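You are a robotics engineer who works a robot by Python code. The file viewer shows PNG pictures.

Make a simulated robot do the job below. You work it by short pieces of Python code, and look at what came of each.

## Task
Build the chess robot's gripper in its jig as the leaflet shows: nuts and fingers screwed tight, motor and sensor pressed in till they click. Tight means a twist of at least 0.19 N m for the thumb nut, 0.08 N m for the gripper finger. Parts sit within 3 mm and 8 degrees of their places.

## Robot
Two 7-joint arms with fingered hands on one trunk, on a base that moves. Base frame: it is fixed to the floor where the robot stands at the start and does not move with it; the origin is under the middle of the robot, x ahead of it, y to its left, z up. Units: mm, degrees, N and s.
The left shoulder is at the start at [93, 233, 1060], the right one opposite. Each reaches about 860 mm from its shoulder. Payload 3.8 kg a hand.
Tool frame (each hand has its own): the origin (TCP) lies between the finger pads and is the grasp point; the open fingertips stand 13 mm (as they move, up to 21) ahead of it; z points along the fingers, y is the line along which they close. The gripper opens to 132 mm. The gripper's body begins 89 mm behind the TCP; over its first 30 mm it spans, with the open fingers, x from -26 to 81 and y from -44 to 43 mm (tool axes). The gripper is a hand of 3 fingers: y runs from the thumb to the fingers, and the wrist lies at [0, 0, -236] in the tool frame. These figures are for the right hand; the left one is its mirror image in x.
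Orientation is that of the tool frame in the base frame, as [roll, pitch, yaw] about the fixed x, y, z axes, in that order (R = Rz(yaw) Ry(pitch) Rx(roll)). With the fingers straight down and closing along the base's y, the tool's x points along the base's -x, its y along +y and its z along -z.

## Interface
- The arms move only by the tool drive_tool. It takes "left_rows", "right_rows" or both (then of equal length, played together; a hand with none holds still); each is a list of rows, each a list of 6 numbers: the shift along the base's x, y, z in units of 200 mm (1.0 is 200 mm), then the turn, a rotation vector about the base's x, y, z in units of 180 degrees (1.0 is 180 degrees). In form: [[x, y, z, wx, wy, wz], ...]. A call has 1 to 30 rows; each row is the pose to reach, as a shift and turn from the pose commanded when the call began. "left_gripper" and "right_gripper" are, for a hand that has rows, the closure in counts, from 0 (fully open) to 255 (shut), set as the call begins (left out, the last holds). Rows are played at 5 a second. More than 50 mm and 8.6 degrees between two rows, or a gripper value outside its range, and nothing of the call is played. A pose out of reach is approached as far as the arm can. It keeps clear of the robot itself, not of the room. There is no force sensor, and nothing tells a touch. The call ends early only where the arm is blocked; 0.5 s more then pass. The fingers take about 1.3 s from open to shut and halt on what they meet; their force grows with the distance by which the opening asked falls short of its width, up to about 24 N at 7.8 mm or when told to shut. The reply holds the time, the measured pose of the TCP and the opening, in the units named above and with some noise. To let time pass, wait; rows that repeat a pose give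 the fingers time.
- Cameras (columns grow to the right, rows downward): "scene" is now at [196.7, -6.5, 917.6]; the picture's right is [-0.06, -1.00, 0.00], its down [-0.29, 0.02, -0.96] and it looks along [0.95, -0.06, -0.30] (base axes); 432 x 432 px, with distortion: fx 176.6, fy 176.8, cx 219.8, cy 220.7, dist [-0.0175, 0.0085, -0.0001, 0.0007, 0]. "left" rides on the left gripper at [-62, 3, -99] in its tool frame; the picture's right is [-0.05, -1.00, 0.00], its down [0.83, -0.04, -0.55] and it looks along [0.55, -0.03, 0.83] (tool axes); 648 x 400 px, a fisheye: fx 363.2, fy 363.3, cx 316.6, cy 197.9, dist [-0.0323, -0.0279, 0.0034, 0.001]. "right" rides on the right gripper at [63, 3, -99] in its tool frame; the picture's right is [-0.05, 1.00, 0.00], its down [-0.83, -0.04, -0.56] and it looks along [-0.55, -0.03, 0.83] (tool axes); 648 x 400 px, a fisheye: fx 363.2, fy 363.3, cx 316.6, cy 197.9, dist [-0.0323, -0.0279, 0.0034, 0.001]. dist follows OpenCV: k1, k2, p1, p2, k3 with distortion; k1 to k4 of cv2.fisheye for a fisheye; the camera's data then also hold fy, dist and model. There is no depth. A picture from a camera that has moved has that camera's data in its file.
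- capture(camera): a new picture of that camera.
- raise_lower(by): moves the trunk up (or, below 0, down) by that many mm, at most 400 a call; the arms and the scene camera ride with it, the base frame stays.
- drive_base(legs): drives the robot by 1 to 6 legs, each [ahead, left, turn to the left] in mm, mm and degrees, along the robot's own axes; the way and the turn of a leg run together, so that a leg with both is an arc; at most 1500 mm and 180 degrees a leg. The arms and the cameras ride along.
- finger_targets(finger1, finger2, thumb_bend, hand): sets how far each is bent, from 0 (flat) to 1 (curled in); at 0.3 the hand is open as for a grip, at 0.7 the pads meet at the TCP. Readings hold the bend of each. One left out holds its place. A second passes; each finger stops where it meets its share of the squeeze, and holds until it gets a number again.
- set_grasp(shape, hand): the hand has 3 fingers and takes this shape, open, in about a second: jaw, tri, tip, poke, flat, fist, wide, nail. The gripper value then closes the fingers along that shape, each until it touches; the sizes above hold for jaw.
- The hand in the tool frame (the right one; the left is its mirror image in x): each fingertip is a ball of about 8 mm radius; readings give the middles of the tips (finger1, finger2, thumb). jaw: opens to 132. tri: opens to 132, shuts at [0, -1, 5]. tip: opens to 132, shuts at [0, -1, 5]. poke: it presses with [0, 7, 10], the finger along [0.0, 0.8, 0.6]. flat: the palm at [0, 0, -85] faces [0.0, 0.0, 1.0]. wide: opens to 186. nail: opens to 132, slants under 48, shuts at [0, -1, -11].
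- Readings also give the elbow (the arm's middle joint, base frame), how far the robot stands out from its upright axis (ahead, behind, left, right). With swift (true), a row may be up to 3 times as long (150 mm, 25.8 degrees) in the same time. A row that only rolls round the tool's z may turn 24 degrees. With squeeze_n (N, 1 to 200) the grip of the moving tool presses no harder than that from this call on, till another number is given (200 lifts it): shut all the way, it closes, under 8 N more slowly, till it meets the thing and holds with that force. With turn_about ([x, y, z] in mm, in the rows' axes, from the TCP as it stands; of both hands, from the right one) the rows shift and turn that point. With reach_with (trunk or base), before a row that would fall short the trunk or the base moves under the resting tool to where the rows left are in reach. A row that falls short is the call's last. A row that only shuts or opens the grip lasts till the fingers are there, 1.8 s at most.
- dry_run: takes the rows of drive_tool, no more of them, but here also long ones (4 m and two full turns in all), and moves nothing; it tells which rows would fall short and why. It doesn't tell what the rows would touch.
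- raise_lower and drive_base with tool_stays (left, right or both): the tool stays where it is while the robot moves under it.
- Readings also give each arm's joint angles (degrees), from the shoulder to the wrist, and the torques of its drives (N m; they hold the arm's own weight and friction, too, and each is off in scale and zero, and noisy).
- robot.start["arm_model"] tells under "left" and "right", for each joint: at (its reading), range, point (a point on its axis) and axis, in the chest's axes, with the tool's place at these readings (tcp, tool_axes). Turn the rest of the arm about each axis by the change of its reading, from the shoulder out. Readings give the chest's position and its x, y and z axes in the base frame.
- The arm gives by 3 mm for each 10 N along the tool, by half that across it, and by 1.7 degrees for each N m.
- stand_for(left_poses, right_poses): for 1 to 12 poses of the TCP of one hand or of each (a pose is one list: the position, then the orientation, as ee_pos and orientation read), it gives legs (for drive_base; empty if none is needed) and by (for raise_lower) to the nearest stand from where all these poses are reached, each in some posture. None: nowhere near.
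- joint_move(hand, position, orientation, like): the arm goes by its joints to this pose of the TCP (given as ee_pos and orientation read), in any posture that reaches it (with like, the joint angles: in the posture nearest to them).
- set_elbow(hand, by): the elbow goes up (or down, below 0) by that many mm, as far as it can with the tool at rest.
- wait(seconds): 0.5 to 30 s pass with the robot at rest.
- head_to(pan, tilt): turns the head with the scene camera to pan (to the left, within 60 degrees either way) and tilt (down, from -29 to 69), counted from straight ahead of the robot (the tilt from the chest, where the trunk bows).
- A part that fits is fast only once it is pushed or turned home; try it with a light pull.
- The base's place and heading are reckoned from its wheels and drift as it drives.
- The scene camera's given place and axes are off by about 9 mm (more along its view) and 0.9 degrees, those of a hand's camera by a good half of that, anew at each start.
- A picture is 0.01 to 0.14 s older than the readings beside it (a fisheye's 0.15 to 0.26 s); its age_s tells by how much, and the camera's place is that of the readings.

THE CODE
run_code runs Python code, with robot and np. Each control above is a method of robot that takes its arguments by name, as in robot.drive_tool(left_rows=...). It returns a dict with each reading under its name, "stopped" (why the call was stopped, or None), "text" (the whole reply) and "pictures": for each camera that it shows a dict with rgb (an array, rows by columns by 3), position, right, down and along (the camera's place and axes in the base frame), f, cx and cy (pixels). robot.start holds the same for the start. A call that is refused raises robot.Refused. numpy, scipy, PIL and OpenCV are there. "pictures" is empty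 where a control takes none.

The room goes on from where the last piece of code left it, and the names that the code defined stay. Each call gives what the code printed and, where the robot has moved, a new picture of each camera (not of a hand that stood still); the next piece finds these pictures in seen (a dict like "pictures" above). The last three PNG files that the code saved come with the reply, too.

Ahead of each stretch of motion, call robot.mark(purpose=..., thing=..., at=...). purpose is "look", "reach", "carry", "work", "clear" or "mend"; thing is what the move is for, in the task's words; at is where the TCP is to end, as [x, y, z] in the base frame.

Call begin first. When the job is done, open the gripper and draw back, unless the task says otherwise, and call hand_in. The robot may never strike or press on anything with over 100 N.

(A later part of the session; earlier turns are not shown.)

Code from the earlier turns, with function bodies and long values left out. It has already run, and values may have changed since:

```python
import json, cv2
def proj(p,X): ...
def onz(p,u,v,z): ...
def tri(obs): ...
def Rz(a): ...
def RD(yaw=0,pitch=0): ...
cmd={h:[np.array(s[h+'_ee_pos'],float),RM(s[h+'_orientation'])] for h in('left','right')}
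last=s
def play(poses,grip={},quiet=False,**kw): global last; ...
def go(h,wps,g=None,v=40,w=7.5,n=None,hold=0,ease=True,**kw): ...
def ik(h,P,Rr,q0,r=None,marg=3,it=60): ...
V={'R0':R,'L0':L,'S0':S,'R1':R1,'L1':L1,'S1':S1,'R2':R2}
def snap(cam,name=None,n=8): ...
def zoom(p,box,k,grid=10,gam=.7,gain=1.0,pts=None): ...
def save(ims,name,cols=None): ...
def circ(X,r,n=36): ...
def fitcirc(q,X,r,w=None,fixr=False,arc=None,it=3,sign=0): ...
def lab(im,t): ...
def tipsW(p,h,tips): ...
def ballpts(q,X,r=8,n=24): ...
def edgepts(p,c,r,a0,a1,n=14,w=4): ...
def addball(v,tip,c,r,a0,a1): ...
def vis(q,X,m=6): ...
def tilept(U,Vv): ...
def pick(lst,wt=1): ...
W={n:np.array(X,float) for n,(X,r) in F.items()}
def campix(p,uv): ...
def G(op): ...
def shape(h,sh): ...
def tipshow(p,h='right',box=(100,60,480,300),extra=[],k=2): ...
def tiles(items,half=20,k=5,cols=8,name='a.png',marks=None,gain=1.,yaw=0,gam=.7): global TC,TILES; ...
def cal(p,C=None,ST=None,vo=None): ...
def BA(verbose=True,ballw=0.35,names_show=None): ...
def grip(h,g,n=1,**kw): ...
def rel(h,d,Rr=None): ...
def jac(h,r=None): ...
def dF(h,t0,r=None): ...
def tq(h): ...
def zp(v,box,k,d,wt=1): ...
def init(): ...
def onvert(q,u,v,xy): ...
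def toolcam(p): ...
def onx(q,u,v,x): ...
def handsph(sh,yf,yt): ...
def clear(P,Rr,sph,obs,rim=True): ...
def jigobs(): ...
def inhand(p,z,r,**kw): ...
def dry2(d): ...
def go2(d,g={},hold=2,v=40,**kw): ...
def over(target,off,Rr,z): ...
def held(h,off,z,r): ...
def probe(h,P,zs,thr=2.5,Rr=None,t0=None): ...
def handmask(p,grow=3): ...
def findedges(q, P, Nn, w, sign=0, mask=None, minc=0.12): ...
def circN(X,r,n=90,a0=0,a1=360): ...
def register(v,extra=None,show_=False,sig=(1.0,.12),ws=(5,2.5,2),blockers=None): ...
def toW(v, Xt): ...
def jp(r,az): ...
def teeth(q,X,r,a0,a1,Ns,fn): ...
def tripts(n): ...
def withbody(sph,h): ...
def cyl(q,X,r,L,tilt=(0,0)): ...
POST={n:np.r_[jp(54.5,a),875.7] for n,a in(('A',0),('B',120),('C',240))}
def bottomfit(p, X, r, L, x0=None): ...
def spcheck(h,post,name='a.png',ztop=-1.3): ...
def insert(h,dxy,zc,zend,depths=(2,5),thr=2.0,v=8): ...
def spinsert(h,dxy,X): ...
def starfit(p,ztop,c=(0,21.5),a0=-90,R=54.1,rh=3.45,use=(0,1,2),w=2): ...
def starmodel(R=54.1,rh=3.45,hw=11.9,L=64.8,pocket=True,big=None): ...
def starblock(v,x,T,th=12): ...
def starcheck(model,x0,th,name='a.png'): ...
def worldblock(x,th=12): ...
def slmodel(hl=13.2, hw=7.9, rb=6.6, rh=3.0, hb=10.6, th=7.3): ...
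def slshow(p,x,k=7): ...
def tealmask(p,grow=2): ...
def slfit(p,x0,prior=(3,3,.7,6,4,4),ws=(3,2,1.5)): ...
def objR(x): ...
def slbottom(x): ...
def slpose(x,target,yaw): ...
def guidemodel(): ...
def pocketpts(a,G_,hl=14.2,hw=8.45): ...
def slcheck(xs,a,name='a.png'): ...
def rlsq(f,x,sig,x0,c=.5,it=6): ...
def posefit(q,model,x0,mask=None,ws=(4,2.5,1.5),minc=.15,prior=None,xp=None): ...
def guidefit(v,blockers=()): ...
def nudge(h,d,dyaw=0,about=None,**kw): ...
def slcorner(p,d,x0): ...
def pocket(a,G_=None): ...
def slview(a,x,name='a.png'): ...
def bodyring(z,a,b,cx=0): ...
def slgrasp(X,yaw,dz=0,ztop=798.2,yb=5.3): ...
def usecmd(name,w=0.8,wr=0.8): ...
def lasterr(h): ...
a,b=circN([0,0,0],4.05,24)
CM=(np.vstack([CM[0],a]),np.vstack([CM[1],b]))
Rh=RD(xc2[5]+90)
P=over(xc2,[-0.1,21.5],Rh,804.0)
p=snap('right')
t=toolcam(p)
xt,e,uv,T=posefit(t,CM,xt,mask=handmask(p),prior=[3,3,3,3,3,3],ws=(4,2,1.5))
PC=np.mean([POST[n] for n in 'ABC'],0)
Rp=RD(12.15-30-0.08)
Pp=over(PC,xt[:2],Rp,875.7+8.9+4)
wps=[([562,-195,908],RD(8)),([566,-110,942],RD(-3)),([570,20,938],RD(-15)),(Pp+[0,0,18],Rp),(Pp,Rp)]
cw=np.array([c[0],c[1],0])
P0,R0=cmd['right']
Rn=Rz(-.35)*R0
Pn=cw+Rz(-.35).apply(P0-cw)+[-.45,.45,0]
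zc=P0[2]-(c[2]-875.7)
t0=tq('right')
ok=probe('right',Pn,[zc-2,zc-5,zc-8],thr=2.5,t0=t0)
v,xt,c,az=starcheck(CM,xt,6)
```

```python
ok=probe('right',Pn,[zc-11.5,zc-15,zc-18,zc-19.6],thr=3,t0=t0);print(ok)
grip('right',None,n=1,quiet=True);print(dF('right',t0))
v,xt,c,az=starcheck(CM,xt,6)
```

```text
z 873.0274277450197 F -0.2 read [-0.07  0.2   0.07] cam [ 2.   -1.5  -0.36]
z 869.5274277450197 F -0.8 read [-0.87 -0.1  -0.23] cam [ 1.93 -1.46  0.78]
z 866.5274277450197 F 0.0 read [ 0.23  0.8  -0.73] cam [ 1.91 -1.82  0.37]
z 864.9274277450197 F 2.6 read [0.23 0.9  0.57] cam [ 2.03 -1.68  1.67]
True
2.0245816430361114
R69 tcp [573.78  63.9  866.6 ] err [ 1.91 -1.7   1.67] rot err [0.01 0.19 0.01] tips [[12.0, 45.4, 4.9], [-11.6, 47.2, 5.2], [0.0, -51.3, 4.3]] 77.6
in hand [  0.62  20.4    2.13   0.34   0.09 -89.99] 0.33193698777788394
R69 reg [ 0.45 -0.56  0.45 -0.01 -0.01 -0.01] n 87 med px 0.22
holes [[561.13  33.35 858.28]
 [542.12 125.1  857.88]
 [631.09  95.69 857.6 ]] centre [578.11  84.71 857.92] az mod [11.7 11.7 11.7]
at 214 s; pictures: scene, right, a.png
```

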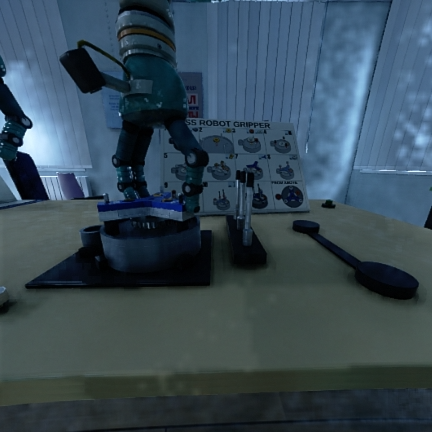

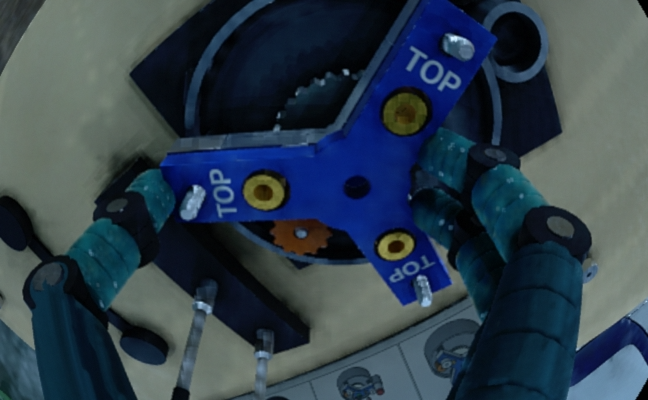

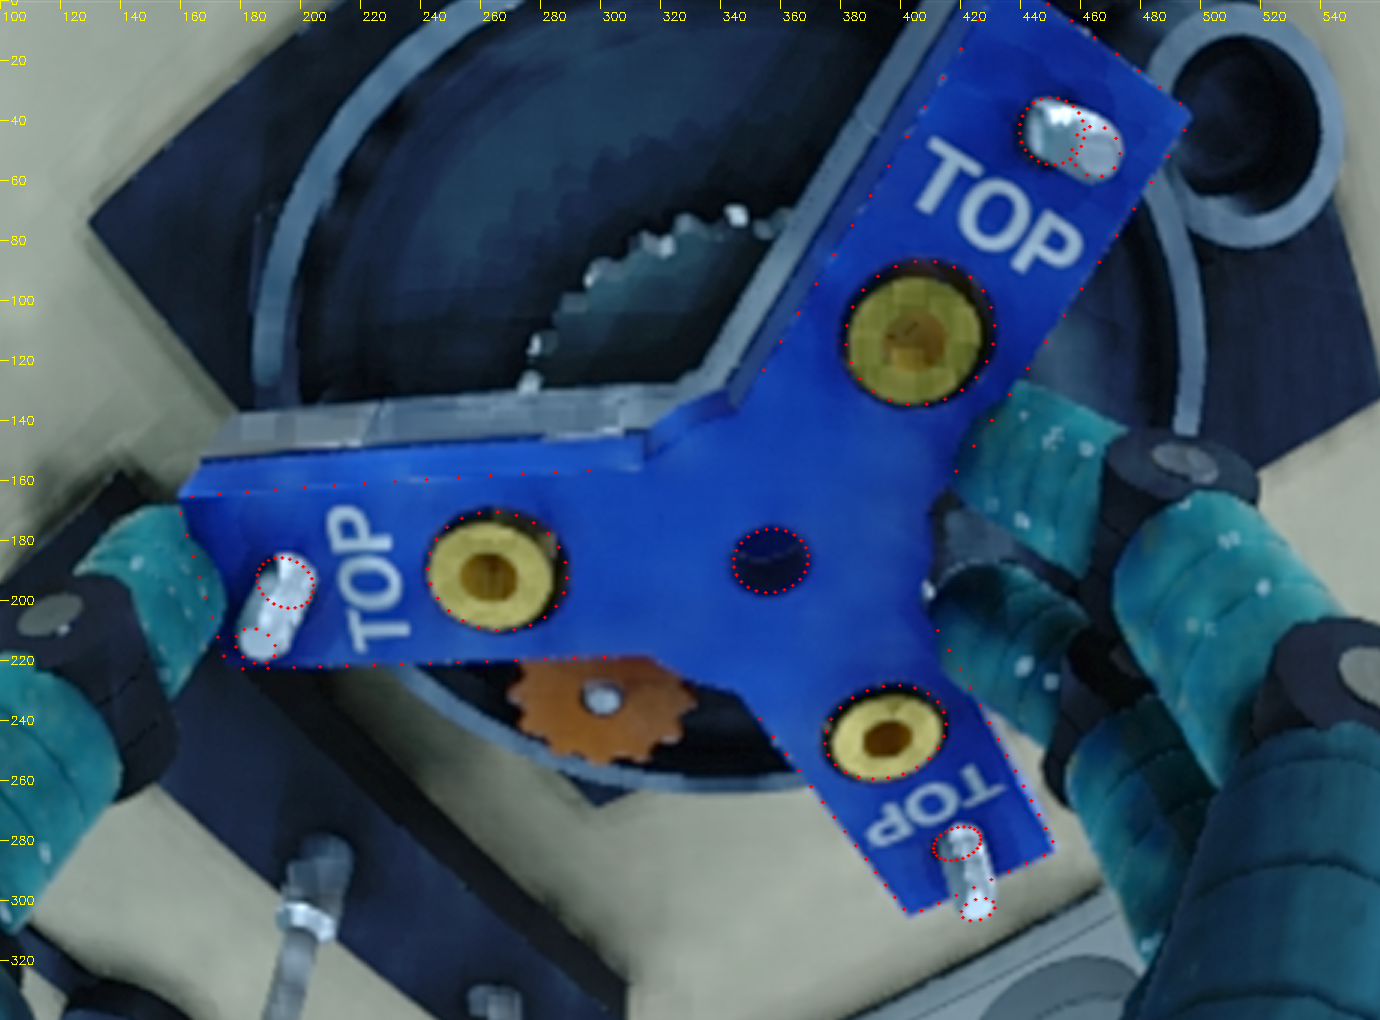

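```python
robot.mark(purpose='clear',thing='cover',at=[572.,55.,935.])
grip('right',G(97),n=2,quiet=True)
go('right',[rel('right',[0,0,25]),([572,58,935],RD(-15))],v=25,hold=2)
p=snap('right');v=p['name'];usecmd(v,.6,.5)
CW=np.array([578.2,84.5,862.5,0,0,12.0])
register(v,blockers=worldblock(CW,18));q=cal(p)
CM2=starmodel(R=54.3,rh=3.4,hw=11.9,L=64.9,big=(29.7,7.65))
keep=(np.hypot(CM2[0][:,0],CM2[0][:,1])>20.5)&(np.min([np.linalg.norm(CM2[0]-Rz(120*k).apply([54.3,0,0]),axis=1) for k in range(3)],0)>5);CM2=(np.vstack([CM2[0][keep],a]),np.vstack([CM2[1][keep],b]))
x,e,uv,T=posefit(q,CM2,CW,mask=handmask(p),prior=[3,3,3,2,2,2],ws=(3,2,1.5));print(x,e,len(uv))
s=snap('scene',n=16);l=snap('left',n=16)
save([zoom(q,(180,0,480,250),4,20,gain=1.3,pts=uv),zoom(s,(85,185,205,245),10,10,gain=1.6),zoom(l,(250,280,420,400),7,10,gain=1.5)],'a.png',2)
```

```text
t 216.6 stopped None
  right [574.2, 56.4, 935.6] [180.0, -0.4, 164.7] open 96.3 q [138.2, 38.2, -82.4, 98.0, 111.7, -86.2, 26.6] err [ 2.2 -1.6  0.6]
R70 tcp [573.87  57.34 935.35] err [ 1.87 -0.66  0.35] rot err [ 0.07  0.31 -0.34] tips [[11.3, 55.9, 5.6], [-11.7, 56.9, 5.2], [-0.3, -57.6, 3.5]] 96.3
R70 reg [ 0.51 -0.64  0.26  0.02 -0.09 -0.01] n 112 med px 0.26
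[578.03  84.66 863.99  -0.23   0.33  11.7 ] 0.25603722026607095 197
S23
L25 tcp [545.14 289.65 929.41] err [ 0.75 -3.31 -0.59] rot err [-0.1  -0.04 -0.09] tips [[-11.9, 17.1, 5.8], [12.4, 17.2, 5.7], [-0.6, -17.3, 3.8]] 16.7
at 217 s; pictures: scene, right
```

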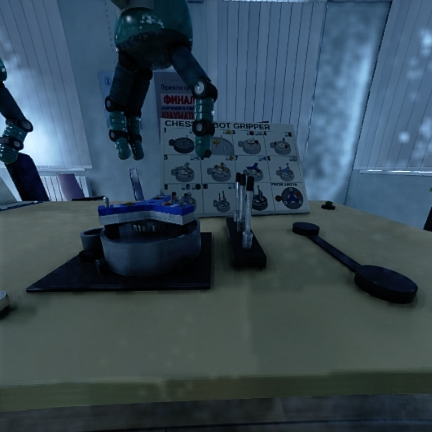

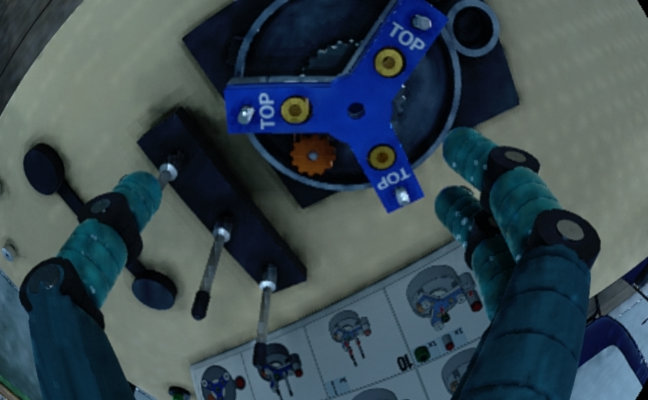

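```python
register(s['name'],sig=(3,.1),ws=(3,2,1.5));qs=cal(s)
pts=np.vstack([Rz(12+120*k).apply([[64.9,y,z] for y in(-11.9,11.9) for z in(845,856.1,864)])+[578.2,84.5,0] for k in(1,2)])
save([zoom(qs,(90,190,200,235),12,10,gain=1.6,pts=proj(qs,pts)),zoom(l,(255,290,415,390),8,10,gain=1.5)],'b.png',1)
```

```text
S23 reg [-0.36 -1.13 -1.48  0.02 -0.5  -0.  ] n 128 med px 0.31
at 217 s; pictures: b.png
```

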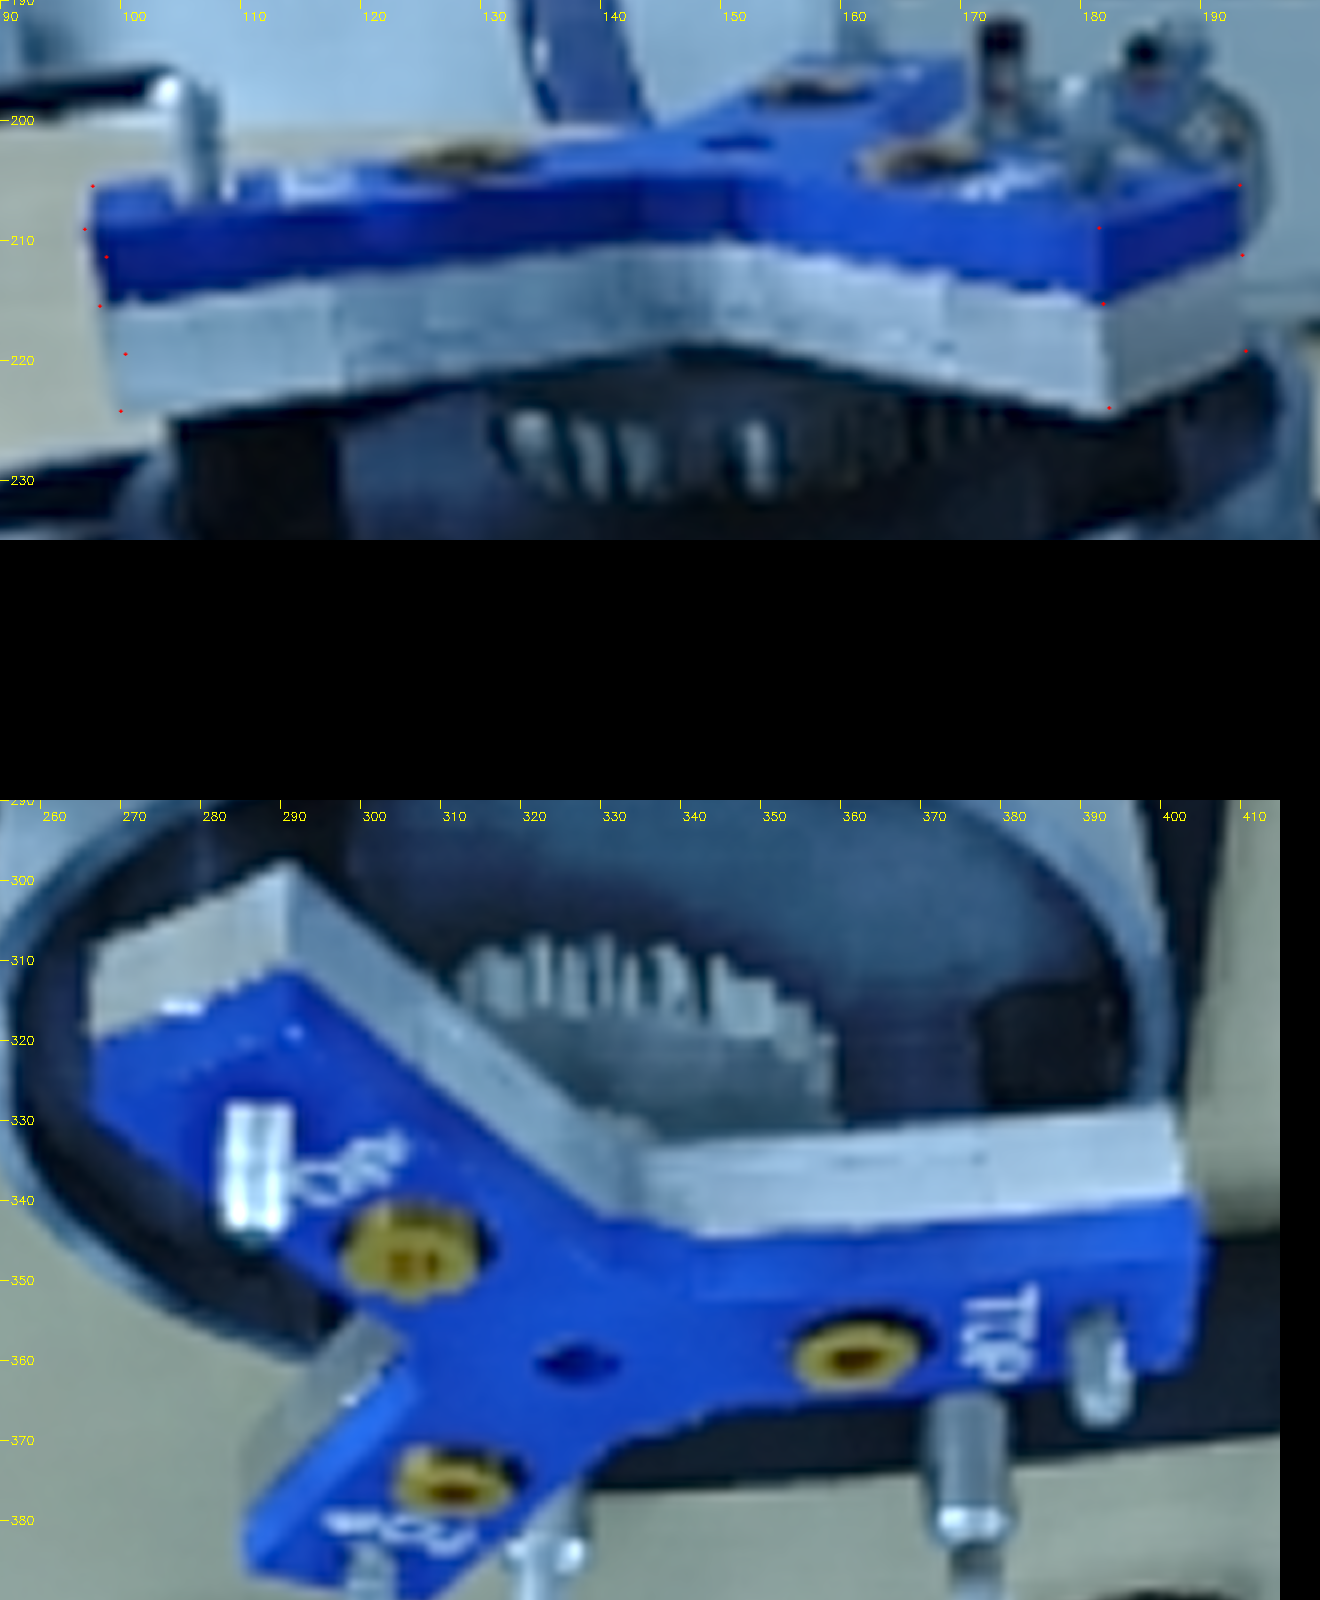

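```python
CW=np.array([578.1,84.6,864.,0,0,11.8])
for v in('R65','R66'): usecmd(v,.8,.5)
a,b_,c_=[cal(V[v]) for v in('R64','R65','R66')]
print('nutR',tri([(a,40.8,212.5),(b_,15.3,241),(c_,43.5,196.5)]))
for q in(a,b_,c_):
    X=onz(q,*proj(q,np.array([[622.8,-383.6,796]]))[0],796);print(fitcirc(q,X,12))
print('motor',tri([(a,56.5,94),(c_,64,77.5)]))
save([zoom(a,(20,25,150,135),7,10,gain=1.4),zoom(c_,(25,15,155,125),7,10,gain=1.4),zoom(a,(15,175,75,240),11,10,gain=1.4),zoom(c_,(20,160,80,225),11,10,gain=1.4)],'a.png',2)
```

```text
nutR (array([ 628.43, -394.17,  786.61]), [0.6, 0.1, 0.6])
(array([ 622.22, -384.4 ,  796.  ]), np.float64(11.929773707660035), np.float64(0.06648433997711684))
(array([ 621.19, -384.39,  796.  ]), np.float64(11.871535074086317), np.float64(0.050381063794941824))
(array([ 620.82, -384.62,  796.  ]), np.float64(11.923682899593183), np.float64(0.08398277328948017))
motor (array([ 530.42, -318.96,  832.99]), [0.6, 0.6])
at 217 s; pictures: a.png
```

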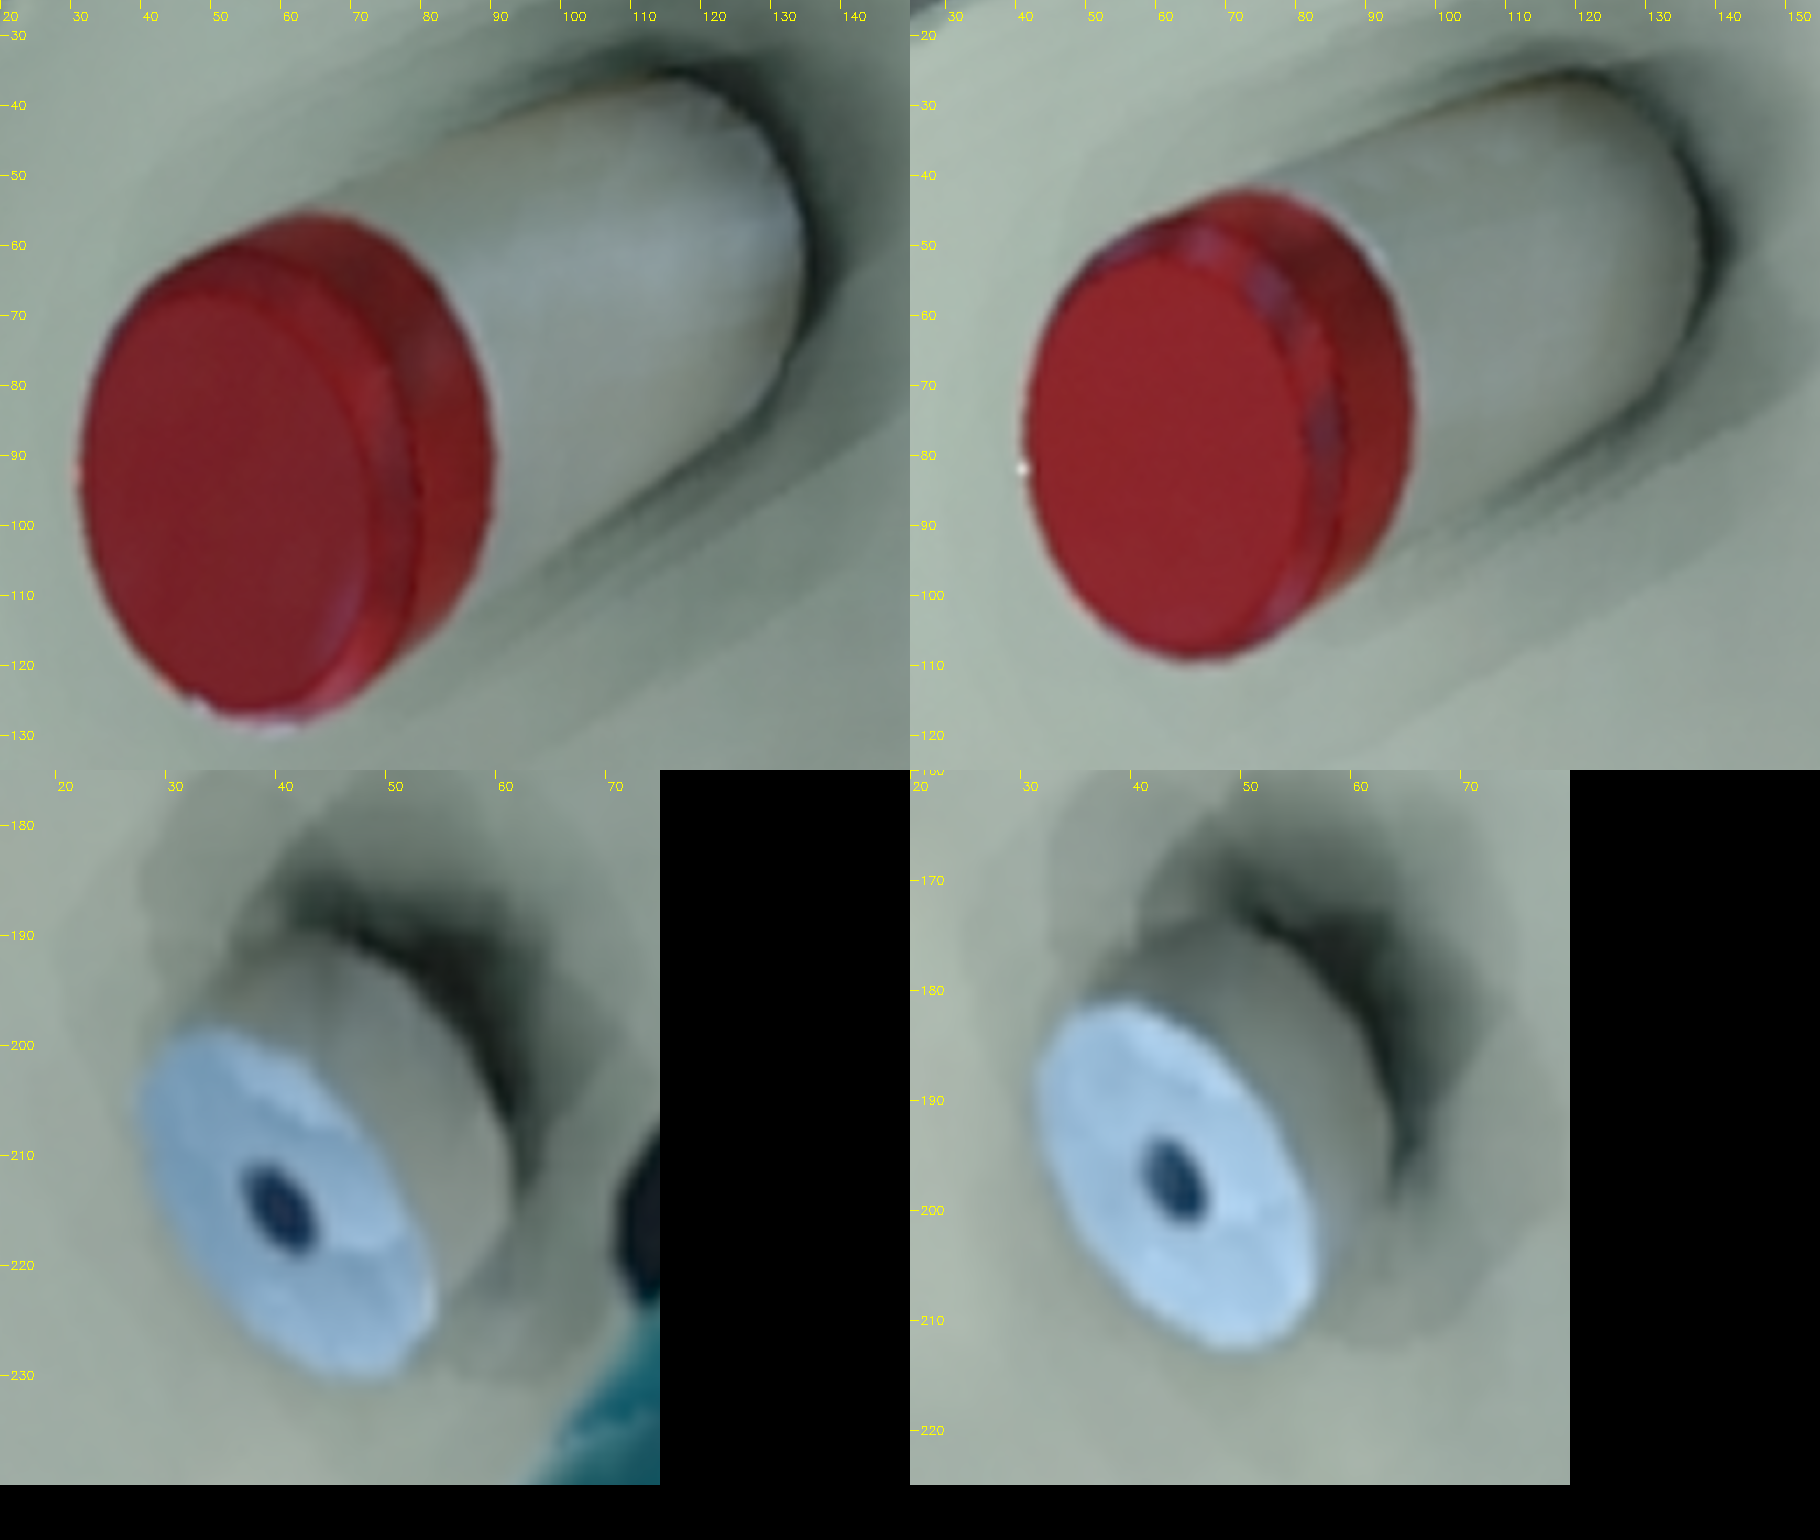

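```python
for q,uvt in((a,(52,96)),(c_,(61,80.5))):
    d=q['position']-np.array([532,-322,0]);az=np.degrees(np.arctan2(d[1],d[0]))
    Xb,r_,e=fitcirc(q,[532,-323,781],12.75,w=3,arc=(az-75,az+75),fixr=True);print('base',Xb,e,onvert(q,*uvt,Xb))
for q,uv in((a,(57.5,197)),(c_,(59.5,180))):
    X,r_,e=fitcirc(q,[621.5,-384.4,796],12);d=q['position']-X;az=np.degrees(np.arctan2(d[1],d[0]))
    for z in(785,786,787,788): print(z,fitcirc(q,[X[0],X[1],z],12,w=2,arc=(az-40,az+60),fixr=True)[0]-X)
W['nutR']=np.array([621.7,-384.2,796.])
qr=np.array(last['right_joint angles']);ql=np.array(last['left_joint angles'])
for yaw in(-15,15,60,100):
    print(yaw,ik('right',W['nutR'],RD(yaw),qr)[:2],ik('right',POST['C']+[0,0,15],RD(yaw+80),qr)[:2])
for yaw in(110,150):
    print(yaw,ik('left',W['nutF'],RD(yaw),ql)[:2],ik('left',POST['A']+[0,0,15],RD(yaw+30),ql)[:2])
```

```text
base [ 532.73 -323.01  781.  ] 0.10099732704425612 [ 532.36 -323.16  830.41]
base [ 532.06 -323.17  781.  ] 0.08697735837929643 [ 532.07 -323.16  830.82]
785 [  0.77  -0.91 -11.  ]
786 [  0.01   0.02 -10.  ]
787 [-0.76  0.95 -9.  ]
788 [-1.49  1.85 -8.  ]
785 [  0.74  -0.86 -11.  ]
786 [  0.02   0.03 -10.  ]
787 [-0.68  0.93 -9.  ]
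788 [-1.34  1.8  -8.  ]
-15 (array([111.48, 112.29, -95.74, 128.52,  94.53, -70.09, -23.22]), np.float64(0.19698896921794562)) (array([128.48,  39.99, -77.08, 107.16, 103.06, -88.  , -47.17]), np.float64(0.27271545714727985))
15 (array([109.3 , 112.28, -93.54, 128.5 ,  94.71, -69.99, -53.26]), np.float64(0.026484795773471865)) (array([126.52,  39.5 , -74.69, 107.11, 101.74, -90.08, -76.72]), np.float64(0.20676008026046727))
60 (array([106.26, 112.26, -90.45, 128.5 ,  94.97, -69.88, -98.26]), np.float64(0.008118220704420495)) (array([ 123.93,   38.72,  -71.51,  107.06,   99.99,  -92.89, -121.19]), np.float64(0.17323844619198916))
100 (array([ 103.71,  112.26,  -87.84,  128.51,   95.18,  -69.79, -138.26]), np.float64(0.01567875621897836)) (array([ 167.  ,   31.44, -126.39,  104.58,  143.71,  -51.55,  169.  ]), np.float64(8.916096843325219))
110 (array([116.16,  46.83, -87.93,  52.35, -78.98,  82.13,  37.53]), np.float64(0.0169375144441965)) (array([130.24,  56.22, -86.68, 103.09, -73.97,  83.95, 111.06]), np.float64(0.007303837379395086))
150 (array([116.86,  46.85, -89.63,  52.34, -77.65,  81.44,  77.37]), np.float64(0.03937162714145988)) (array([132.2 ,  56.29, -89.37, 103.11, -72.75,  82.26, 150.55]), np.float64(0.024039852547052237))
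at 217 s; pictures: none, as the robot has not moved
```

```python
W['motor']=np.array([532.4,-323.1,830.6]);W['nutF']=np.array([785.3,257.0,796.])
Rr_,Rl_=RD(60),RD(110)
Pr=over(W['nutR'],[0,1.5],Rr_,797.3);Pl=over(W['nutF'],[0,1.5],Rl_,797.3)
d={'right':[([585,-120,942],RD(10)),([612,-340,885],RD(48)),(Pr+[0,0,30],Rr_)],'left':[([700,290,900],RD(106)),(Pl+[0,0,30],Rl_)]}
if dry2(d):
    robot.mark(purpose='reach',thing='thumb nuts',at=[float(x) for x in Pr])
    go2(d,{'right':G(44),'left':G(44)},v=40,squeeze_n=200)
    ims=[]
    for h,n in(('right','nutR'),('left','nutF')):
        p=snap(h);usecmd(p['name'],.8,.5);q=cal(p)
        X,r_,e=fitcirc(q,W[n],12,w=4);X,r_,e=fitcirc(q,X,12);print(n,X,r_,e,fitcirc(q,X,3,w=1));W[n]=X
        u,v_=proj(q,np.array([X]))[0];ims.append(zoom(q,(u-50,v_-50,u+50,v_+50),7,10,gain=1.2,pts=proj(q,circ(X,r_,24))))
    save(ims,'a.png')
```

```text
every row is in reach
t 219.9 stopped None
  right [624.0, -388.3, 826.4] [-180.0, -0.3, -120.2] open 44.7 q [103.9, 113.9, -82.3, 127.7, 99.3, -74.8, -100.0] err [ 1.   -3.35 -0.9 ]
  left [788.2, 255.3, 825.9] [-179.8, 0.2, -70.0] open 42.4 q [118.2, 46.8, -85.6, 51.2, -79.9, 85.9, 37.1] err [ 1.49 -2.21 -1.4 ]
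R71 tcp [ 624.15 -388.2   826.68] err [ 1.15 -3.25 -0.62] rot err [-0.28  0.12 -0.18] tips [[11.6, 30.2, 5.1], [-11.6, 30.0, 5.2], [0.2, -31.1, 4.4]] 44.7
nutR [ 621.7  -383.39  796.  ] 11.927043696679144 0.0698842900438143 (array([ 621.66, -383.33,  796.  ]), np.float64(3.1098317005237446), np.float64(0.03128607539192531))
L26 tcp [787.86 255.22 826.79] err [ 1.15 -2.29 -0.51] rot err [ 0.15 -0.1  -0.07] tips [[-12.5, 30.2, 5.9], [11.8, 30.2, 4.4], [0.3, -31.6, 4.9]] 42.4
nutF [785.56 256.16 796.  ] 11.953759200060519 0.07017808662507585 (array([785.6 , 256.26, 796.  ]), np.float64(3.145007751815818), np.float64(0.05470021819995445))
at 220 s; pictures: scene, right, left, a.png
```

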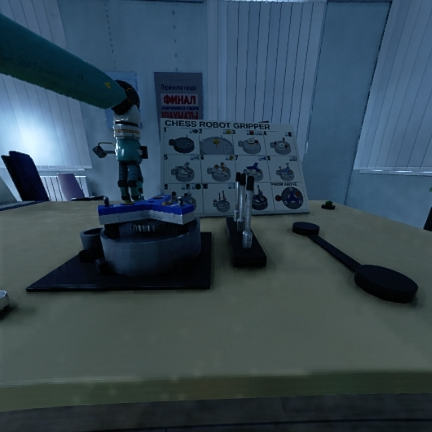

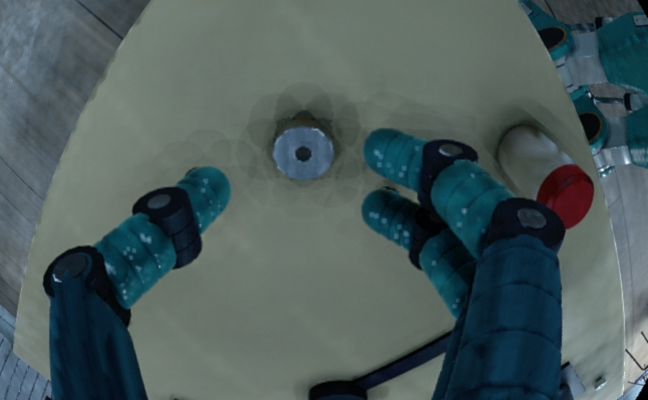

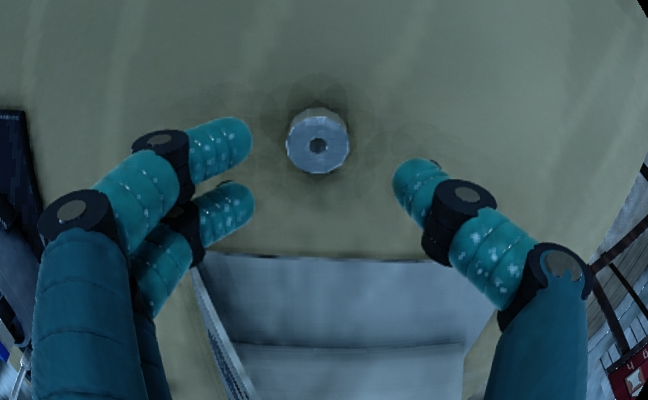

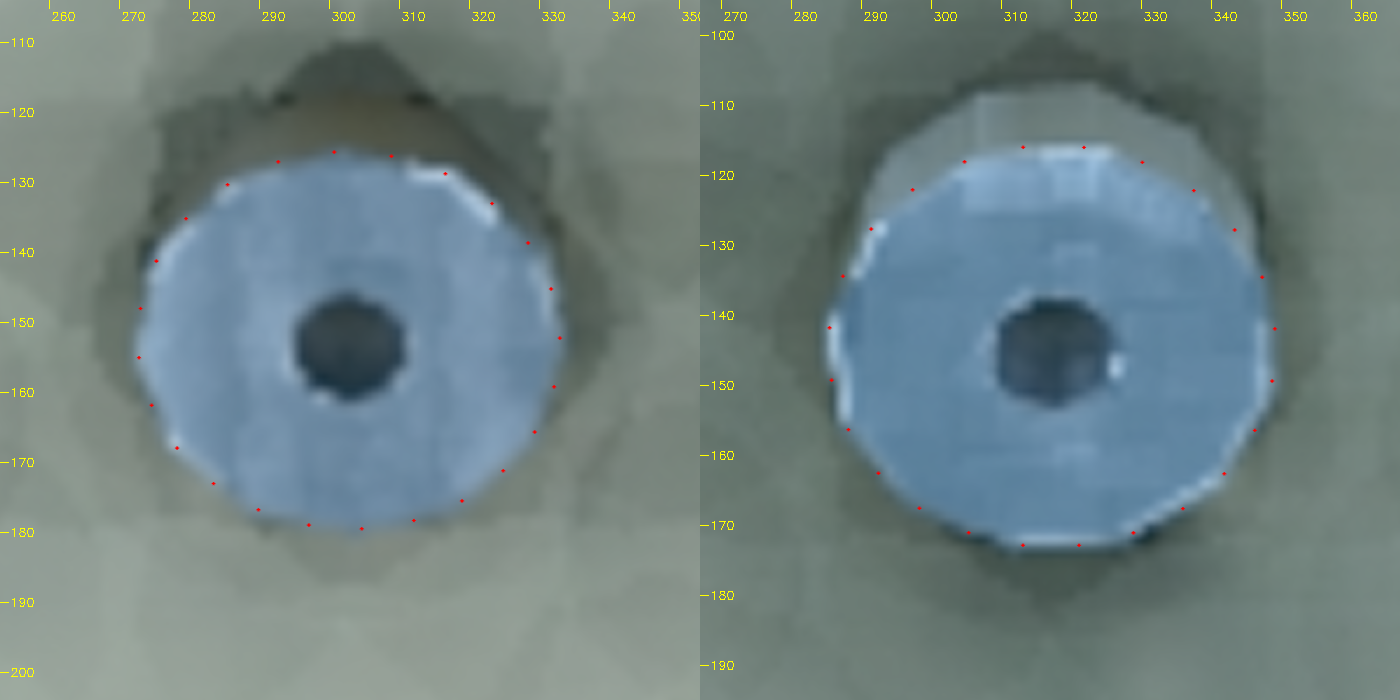

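```python
Pr=over(W['nutR'],[0,1.5],Rr_,797.3);Pl=over(W['nutF'],[0,1.5],Rl_,797.3)
go2({'right':[(Pr+[0,0,12],Rr_),(Pr,Rr_)],'left':[(Pl+[0,0,12],Rl_),(Pl,Rl_)]},v=12)
def nutmodel():
    a,b=circN([0,0,0],11.93,48);c,d=circN([0,0,0],3.12,24);return np.vstack([a,c]),np.vstack([b,d])
NM=nutmodel()
def nutfit(p,x0=(0,1.5,1.3,0,0,0),prior=(3,3,2,4,4,.01),ws=(4,2.5,1.5)):
    x,e,uv,T=posefit(toolcam(p),NM,x0,mask=tealmask(p,1),prior=prior,ws=ws);return x,e,uv
ims=[]
for h in('right','left'):
    p=snap(h);x,e,uv=nutfit(p,prior=(3,3,2,.3,.3,.01));print(h,x,e,len(uv));ims.append(zoom(p,(240,120,390,240),5,10,gain=1.3,pts=uv))
save(ims,'a.png')
```

```text
t 221.4 stopped None
  right [624.1, -386.0, 797.5] [-180.0, -0.3, -120.3] open 44.7 q [100.6, 111.9, -84.3, 127.7, 95.7, -70.3, -98.4] err [ 1.1  -1.86  0.2 ]
  left [787.9, 257.4, 796.4] [-179.8, 0.2, -70.1] open 42.4 q [115.6, 45.9, -86.0, 51.0, -80.7, 83.1, 37.3] err [ 0.93  0.73 -0.9 ]
R72 tcp [ 624.21 -386.77  796.91] err [ 1.21 -2.63 -0.39] rot err [-0.25  0.1  -0.22] tips [[11.6, 30.2, 5.1], [-11.6, 30.0, 5.2], [0.2, -31.1, 4.4]] 44.7
right [0.8  1.52 1.34 0.05 0.02 0.  ] 0.23494300538908758 57
L27 tcp [787.03 253.55 796.09] err [ 0.06 -3.12 -1.21] rot err [ 0.35 -0.09 -0.09] tips [[-12.5, 30.2, 5.9], [11.8, 30.2, 4.4], [0.3, -31.6, 4.9]] 42.4
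left [-0.26  1.17  1.41  0.01  0.06 -0.  ] 0.24749888731883785 48
at 221 s; pictures: scene, right, left, a.png
```

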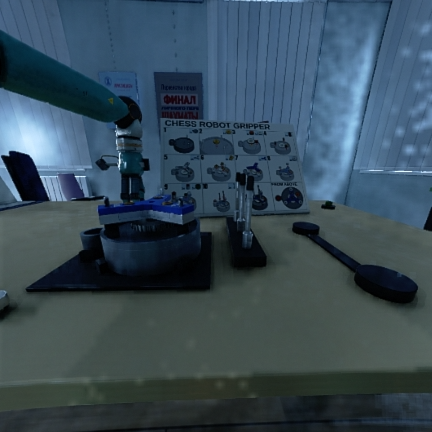

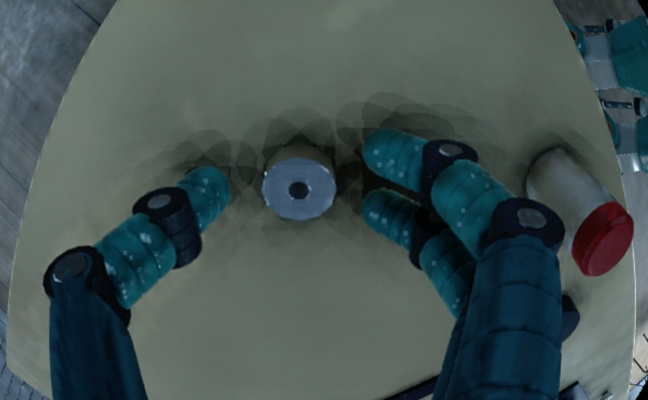

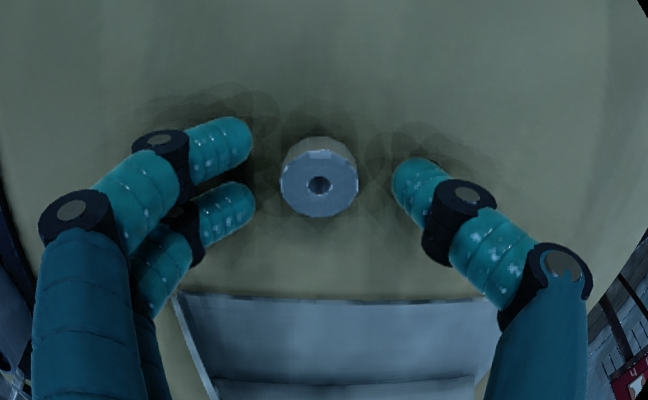

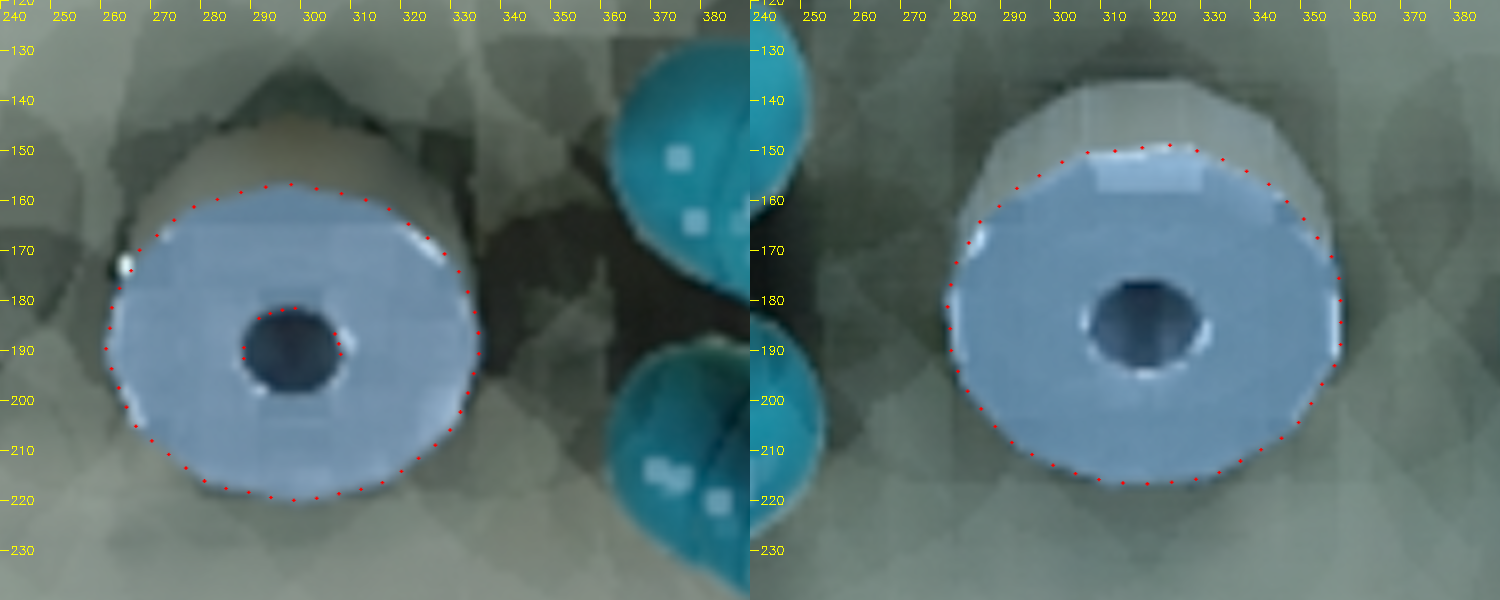

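```python
play({h:[tuple(cmd[h])]*2 for h in cmd},{'right':255,'left':255},squeeze_n=10,quiet=True)
robot.mark(purpose='carry',thing='thumb nut',at=[561.,33.,890.])
go2({'right':[(Pr+[0,0,12],Rr_),(Pr+[0,8,55],Rr_)],'left':[(Pl+[0,0,12],Rl_),(Pl+[-8,2,55],Rl_)]},v=16)
ims=[];XN={}
for h in('right','left'):
    p=snap(h);x,e,uv=nutfit(p);XN[h]=x;print(h,x,e,len(uv));ims.append(zoom(p,(240,120,390,240),5,10,gain=1.3,pts=np.vstack([uv,proj(toolcam(p),objR(x).apply(circ([0,0,10],11.93,24))+x[:3])])))
save(ims,'a.png')
```

```text
t 225.0 stopped None
  right [624.9, -377.3, 852.6] [-179.9, -0.3, -120.3] open 17.2 q [105.0, 113.6, -77.7, 127.8, 102.4, -79.3, -98.6] err [ 1.9  -1.16  0.3 ]
  left [781.7, 258.3, 852.0] [-179.8, 0.2, -70.0] open 13.8 q [120.0, 49.3, -84.8, 54.4, -79.7, 88.1, 38.5] err [ 2.73 -0.37 -0.3 ]
R73 tcp [ 623.76 -377.68  852.56] err [ 0.75 -1.54  0.26] rot err [-0.23  0.06 -0.3 ] tips [[11.8, 14.4, 4.2], [-12.0, 12.8, 5.3], [-0.1, -16.9, 2.9]] 17.2
right [0.93 1.58 1.47 0.02 1.56 0.  ] 0.19756933279853706 38
L28 tcp [781.19 256.77 850.67] err [ 2.22 -1.91 -1.63] rot err [ 0.21 -0.18  0.03] tips [[-11.3, 15.4, 6.4], [11.8, 17.0, 4.4], [-0.6, -14.6, 4.3]] 13.8
left [ 0.86  2.79  2.18 -1.13 -0.24  0.  ] 0.23591000450336141 20
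at 225 s; pictures: scene, right, left, a.png
```

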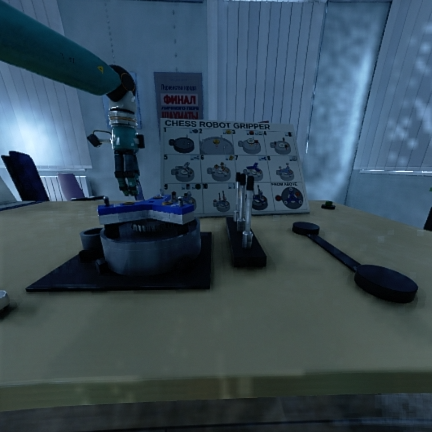

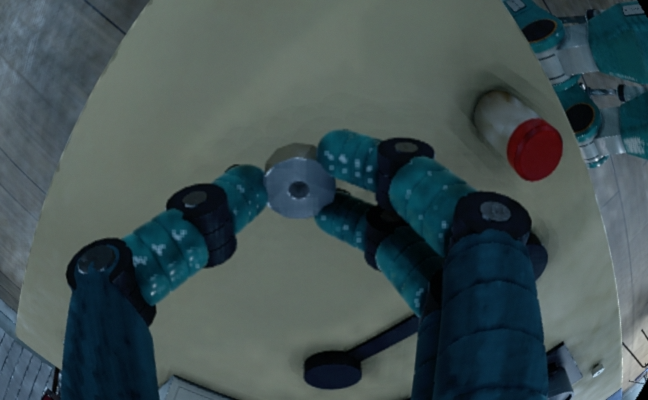

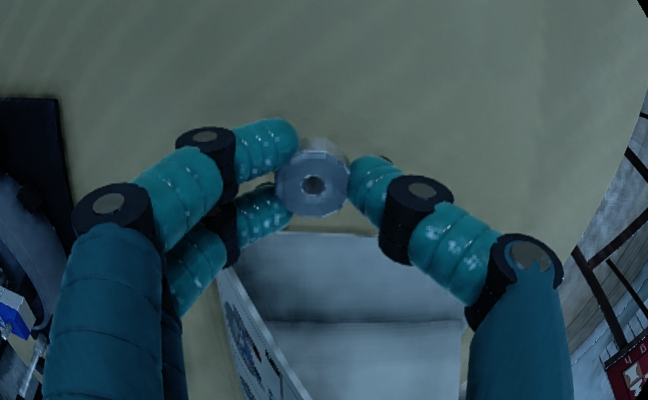

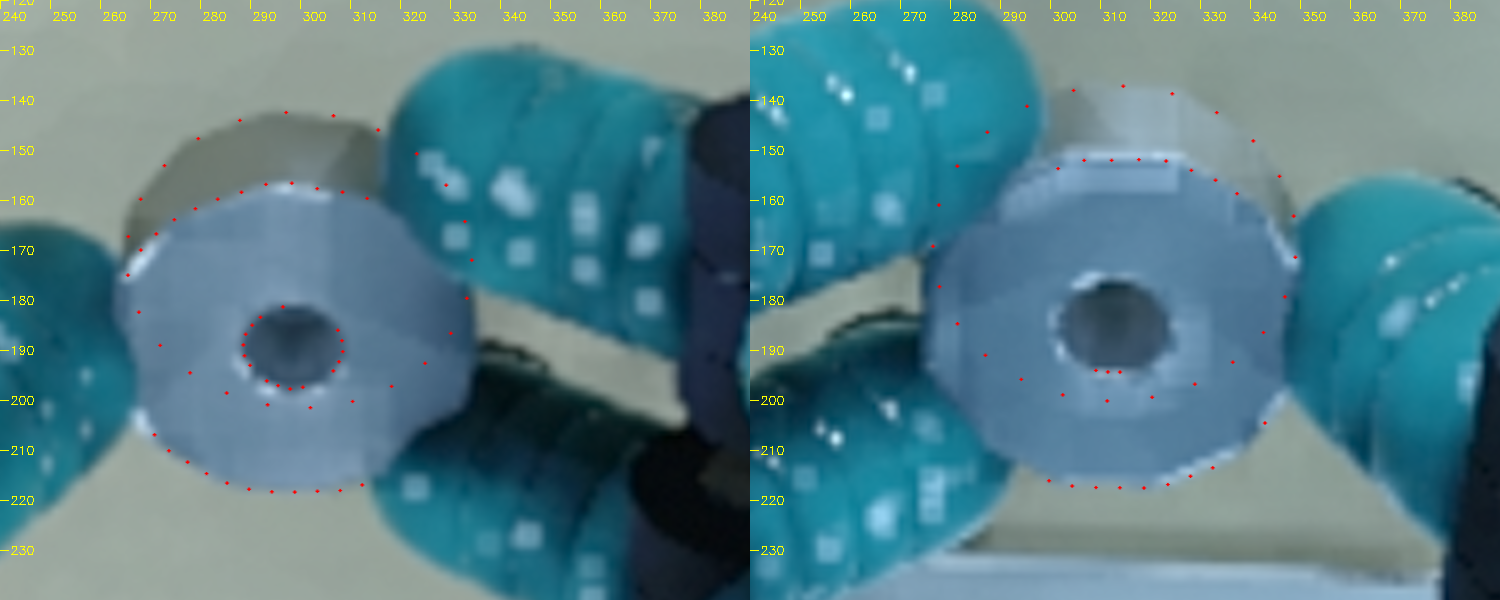

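```python
def nutbot(x): return x[:3]+objR(x).apply([0,0,15.6])
x=XN['right'];Rp=RD(178);nb=nutbot(x)
Pp=POST['C']+[0,0,4]-Rp.apply(nb)
wps=[([612,-290,920],RD(85)),([585,-120,948],RD(125)),([566,5,940],RD(168)),(Pp+[0,0,14],Rp),(Pp,Rp)]
if dry2({'right':wps}):
    go('right',wps,v=40,hold=2)
def nutview(h,post,name='a.png'):
    p=snap(h);v=p['name'];usecmd(v,.6,.5);x,e,uv=nutfit(p,XN[h],prior=(2,2,1,2,2,.01),ws=(3,2,1.5));XN[h]=x
    blk=[toW(v,circ(x[:3]+[0,0,z],13,12)) for z in(0,10)]
    register(v,blockers=[np.vstack(blk)]+worldblock(CW,19));q=cal(p)
    m=handmask(p,2);cv2.fillConvexPoly(m,cv2.convexHull(proj(q,np.vstack(blk)).astype(np.int32)),1)
    xc,ec,uvc,T=posefit(q,CM2,CW,mask=m,prior=[1,1,.1,.05,.05,.5],ws=(3,2,1.5))
    b=toW(v,nutbot(x));print('in hand',x,e,len(uv));print('cover',xc-CW,len(uvc));print('nut bottom',b,'d',POST[post]-b,'top',toW(v,x[:3]))
    save([zoom(p,(200,60,420,260),4,20,gain=1.4,pts=np.vstack([uv,uvc,proj(q,circ(POST[post],2.3,10)),proj(q,circ([*POST[post][:2],864],3.4,16))])),zoom(p,(200,60,420,260),4,20,gain=1.4)],name)
    return v,b,xc
v,b,xc=nutview('right','C')
```

```text
every row is in reach
t 229.2 stopped None
  right [562.8, 34.3, 896.0] [-179.8, -0.2, -2.2] open 15.2 q [124.2, 38.5, -69.2, 106.5, 100.1, -95.2, -159.0] err [ 2.68 -0.14 -0.77]
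R74 tcp [562.68  33.25 896.25] err [ 2.56 -1.19 -0.52] rot err [ 0.1  -0.24 -0.12] tips [[12.3, 14.2, 5.3], [-11.0, 12.2, 4.7], [0.2, -17.5, 4.3]] 15.2
R74 reg [-0.27  0.55 -0.65 -0.03 -0.05 -0.  ] n 81 med px 0.22
in hand [1.31 1.45 1.4  1.17 0.52 0.  ] 0.1256307181535715 22
cover [ 0.33 -0.5   0.02  0.01  0.01 -0.06] 162
nut bottom [561.67  34.12 878.86] d [-0.25 -1.31 -3.16] top [561.47  33.81 894.45]
at 229 s; pictures: scene, right, a.png
```

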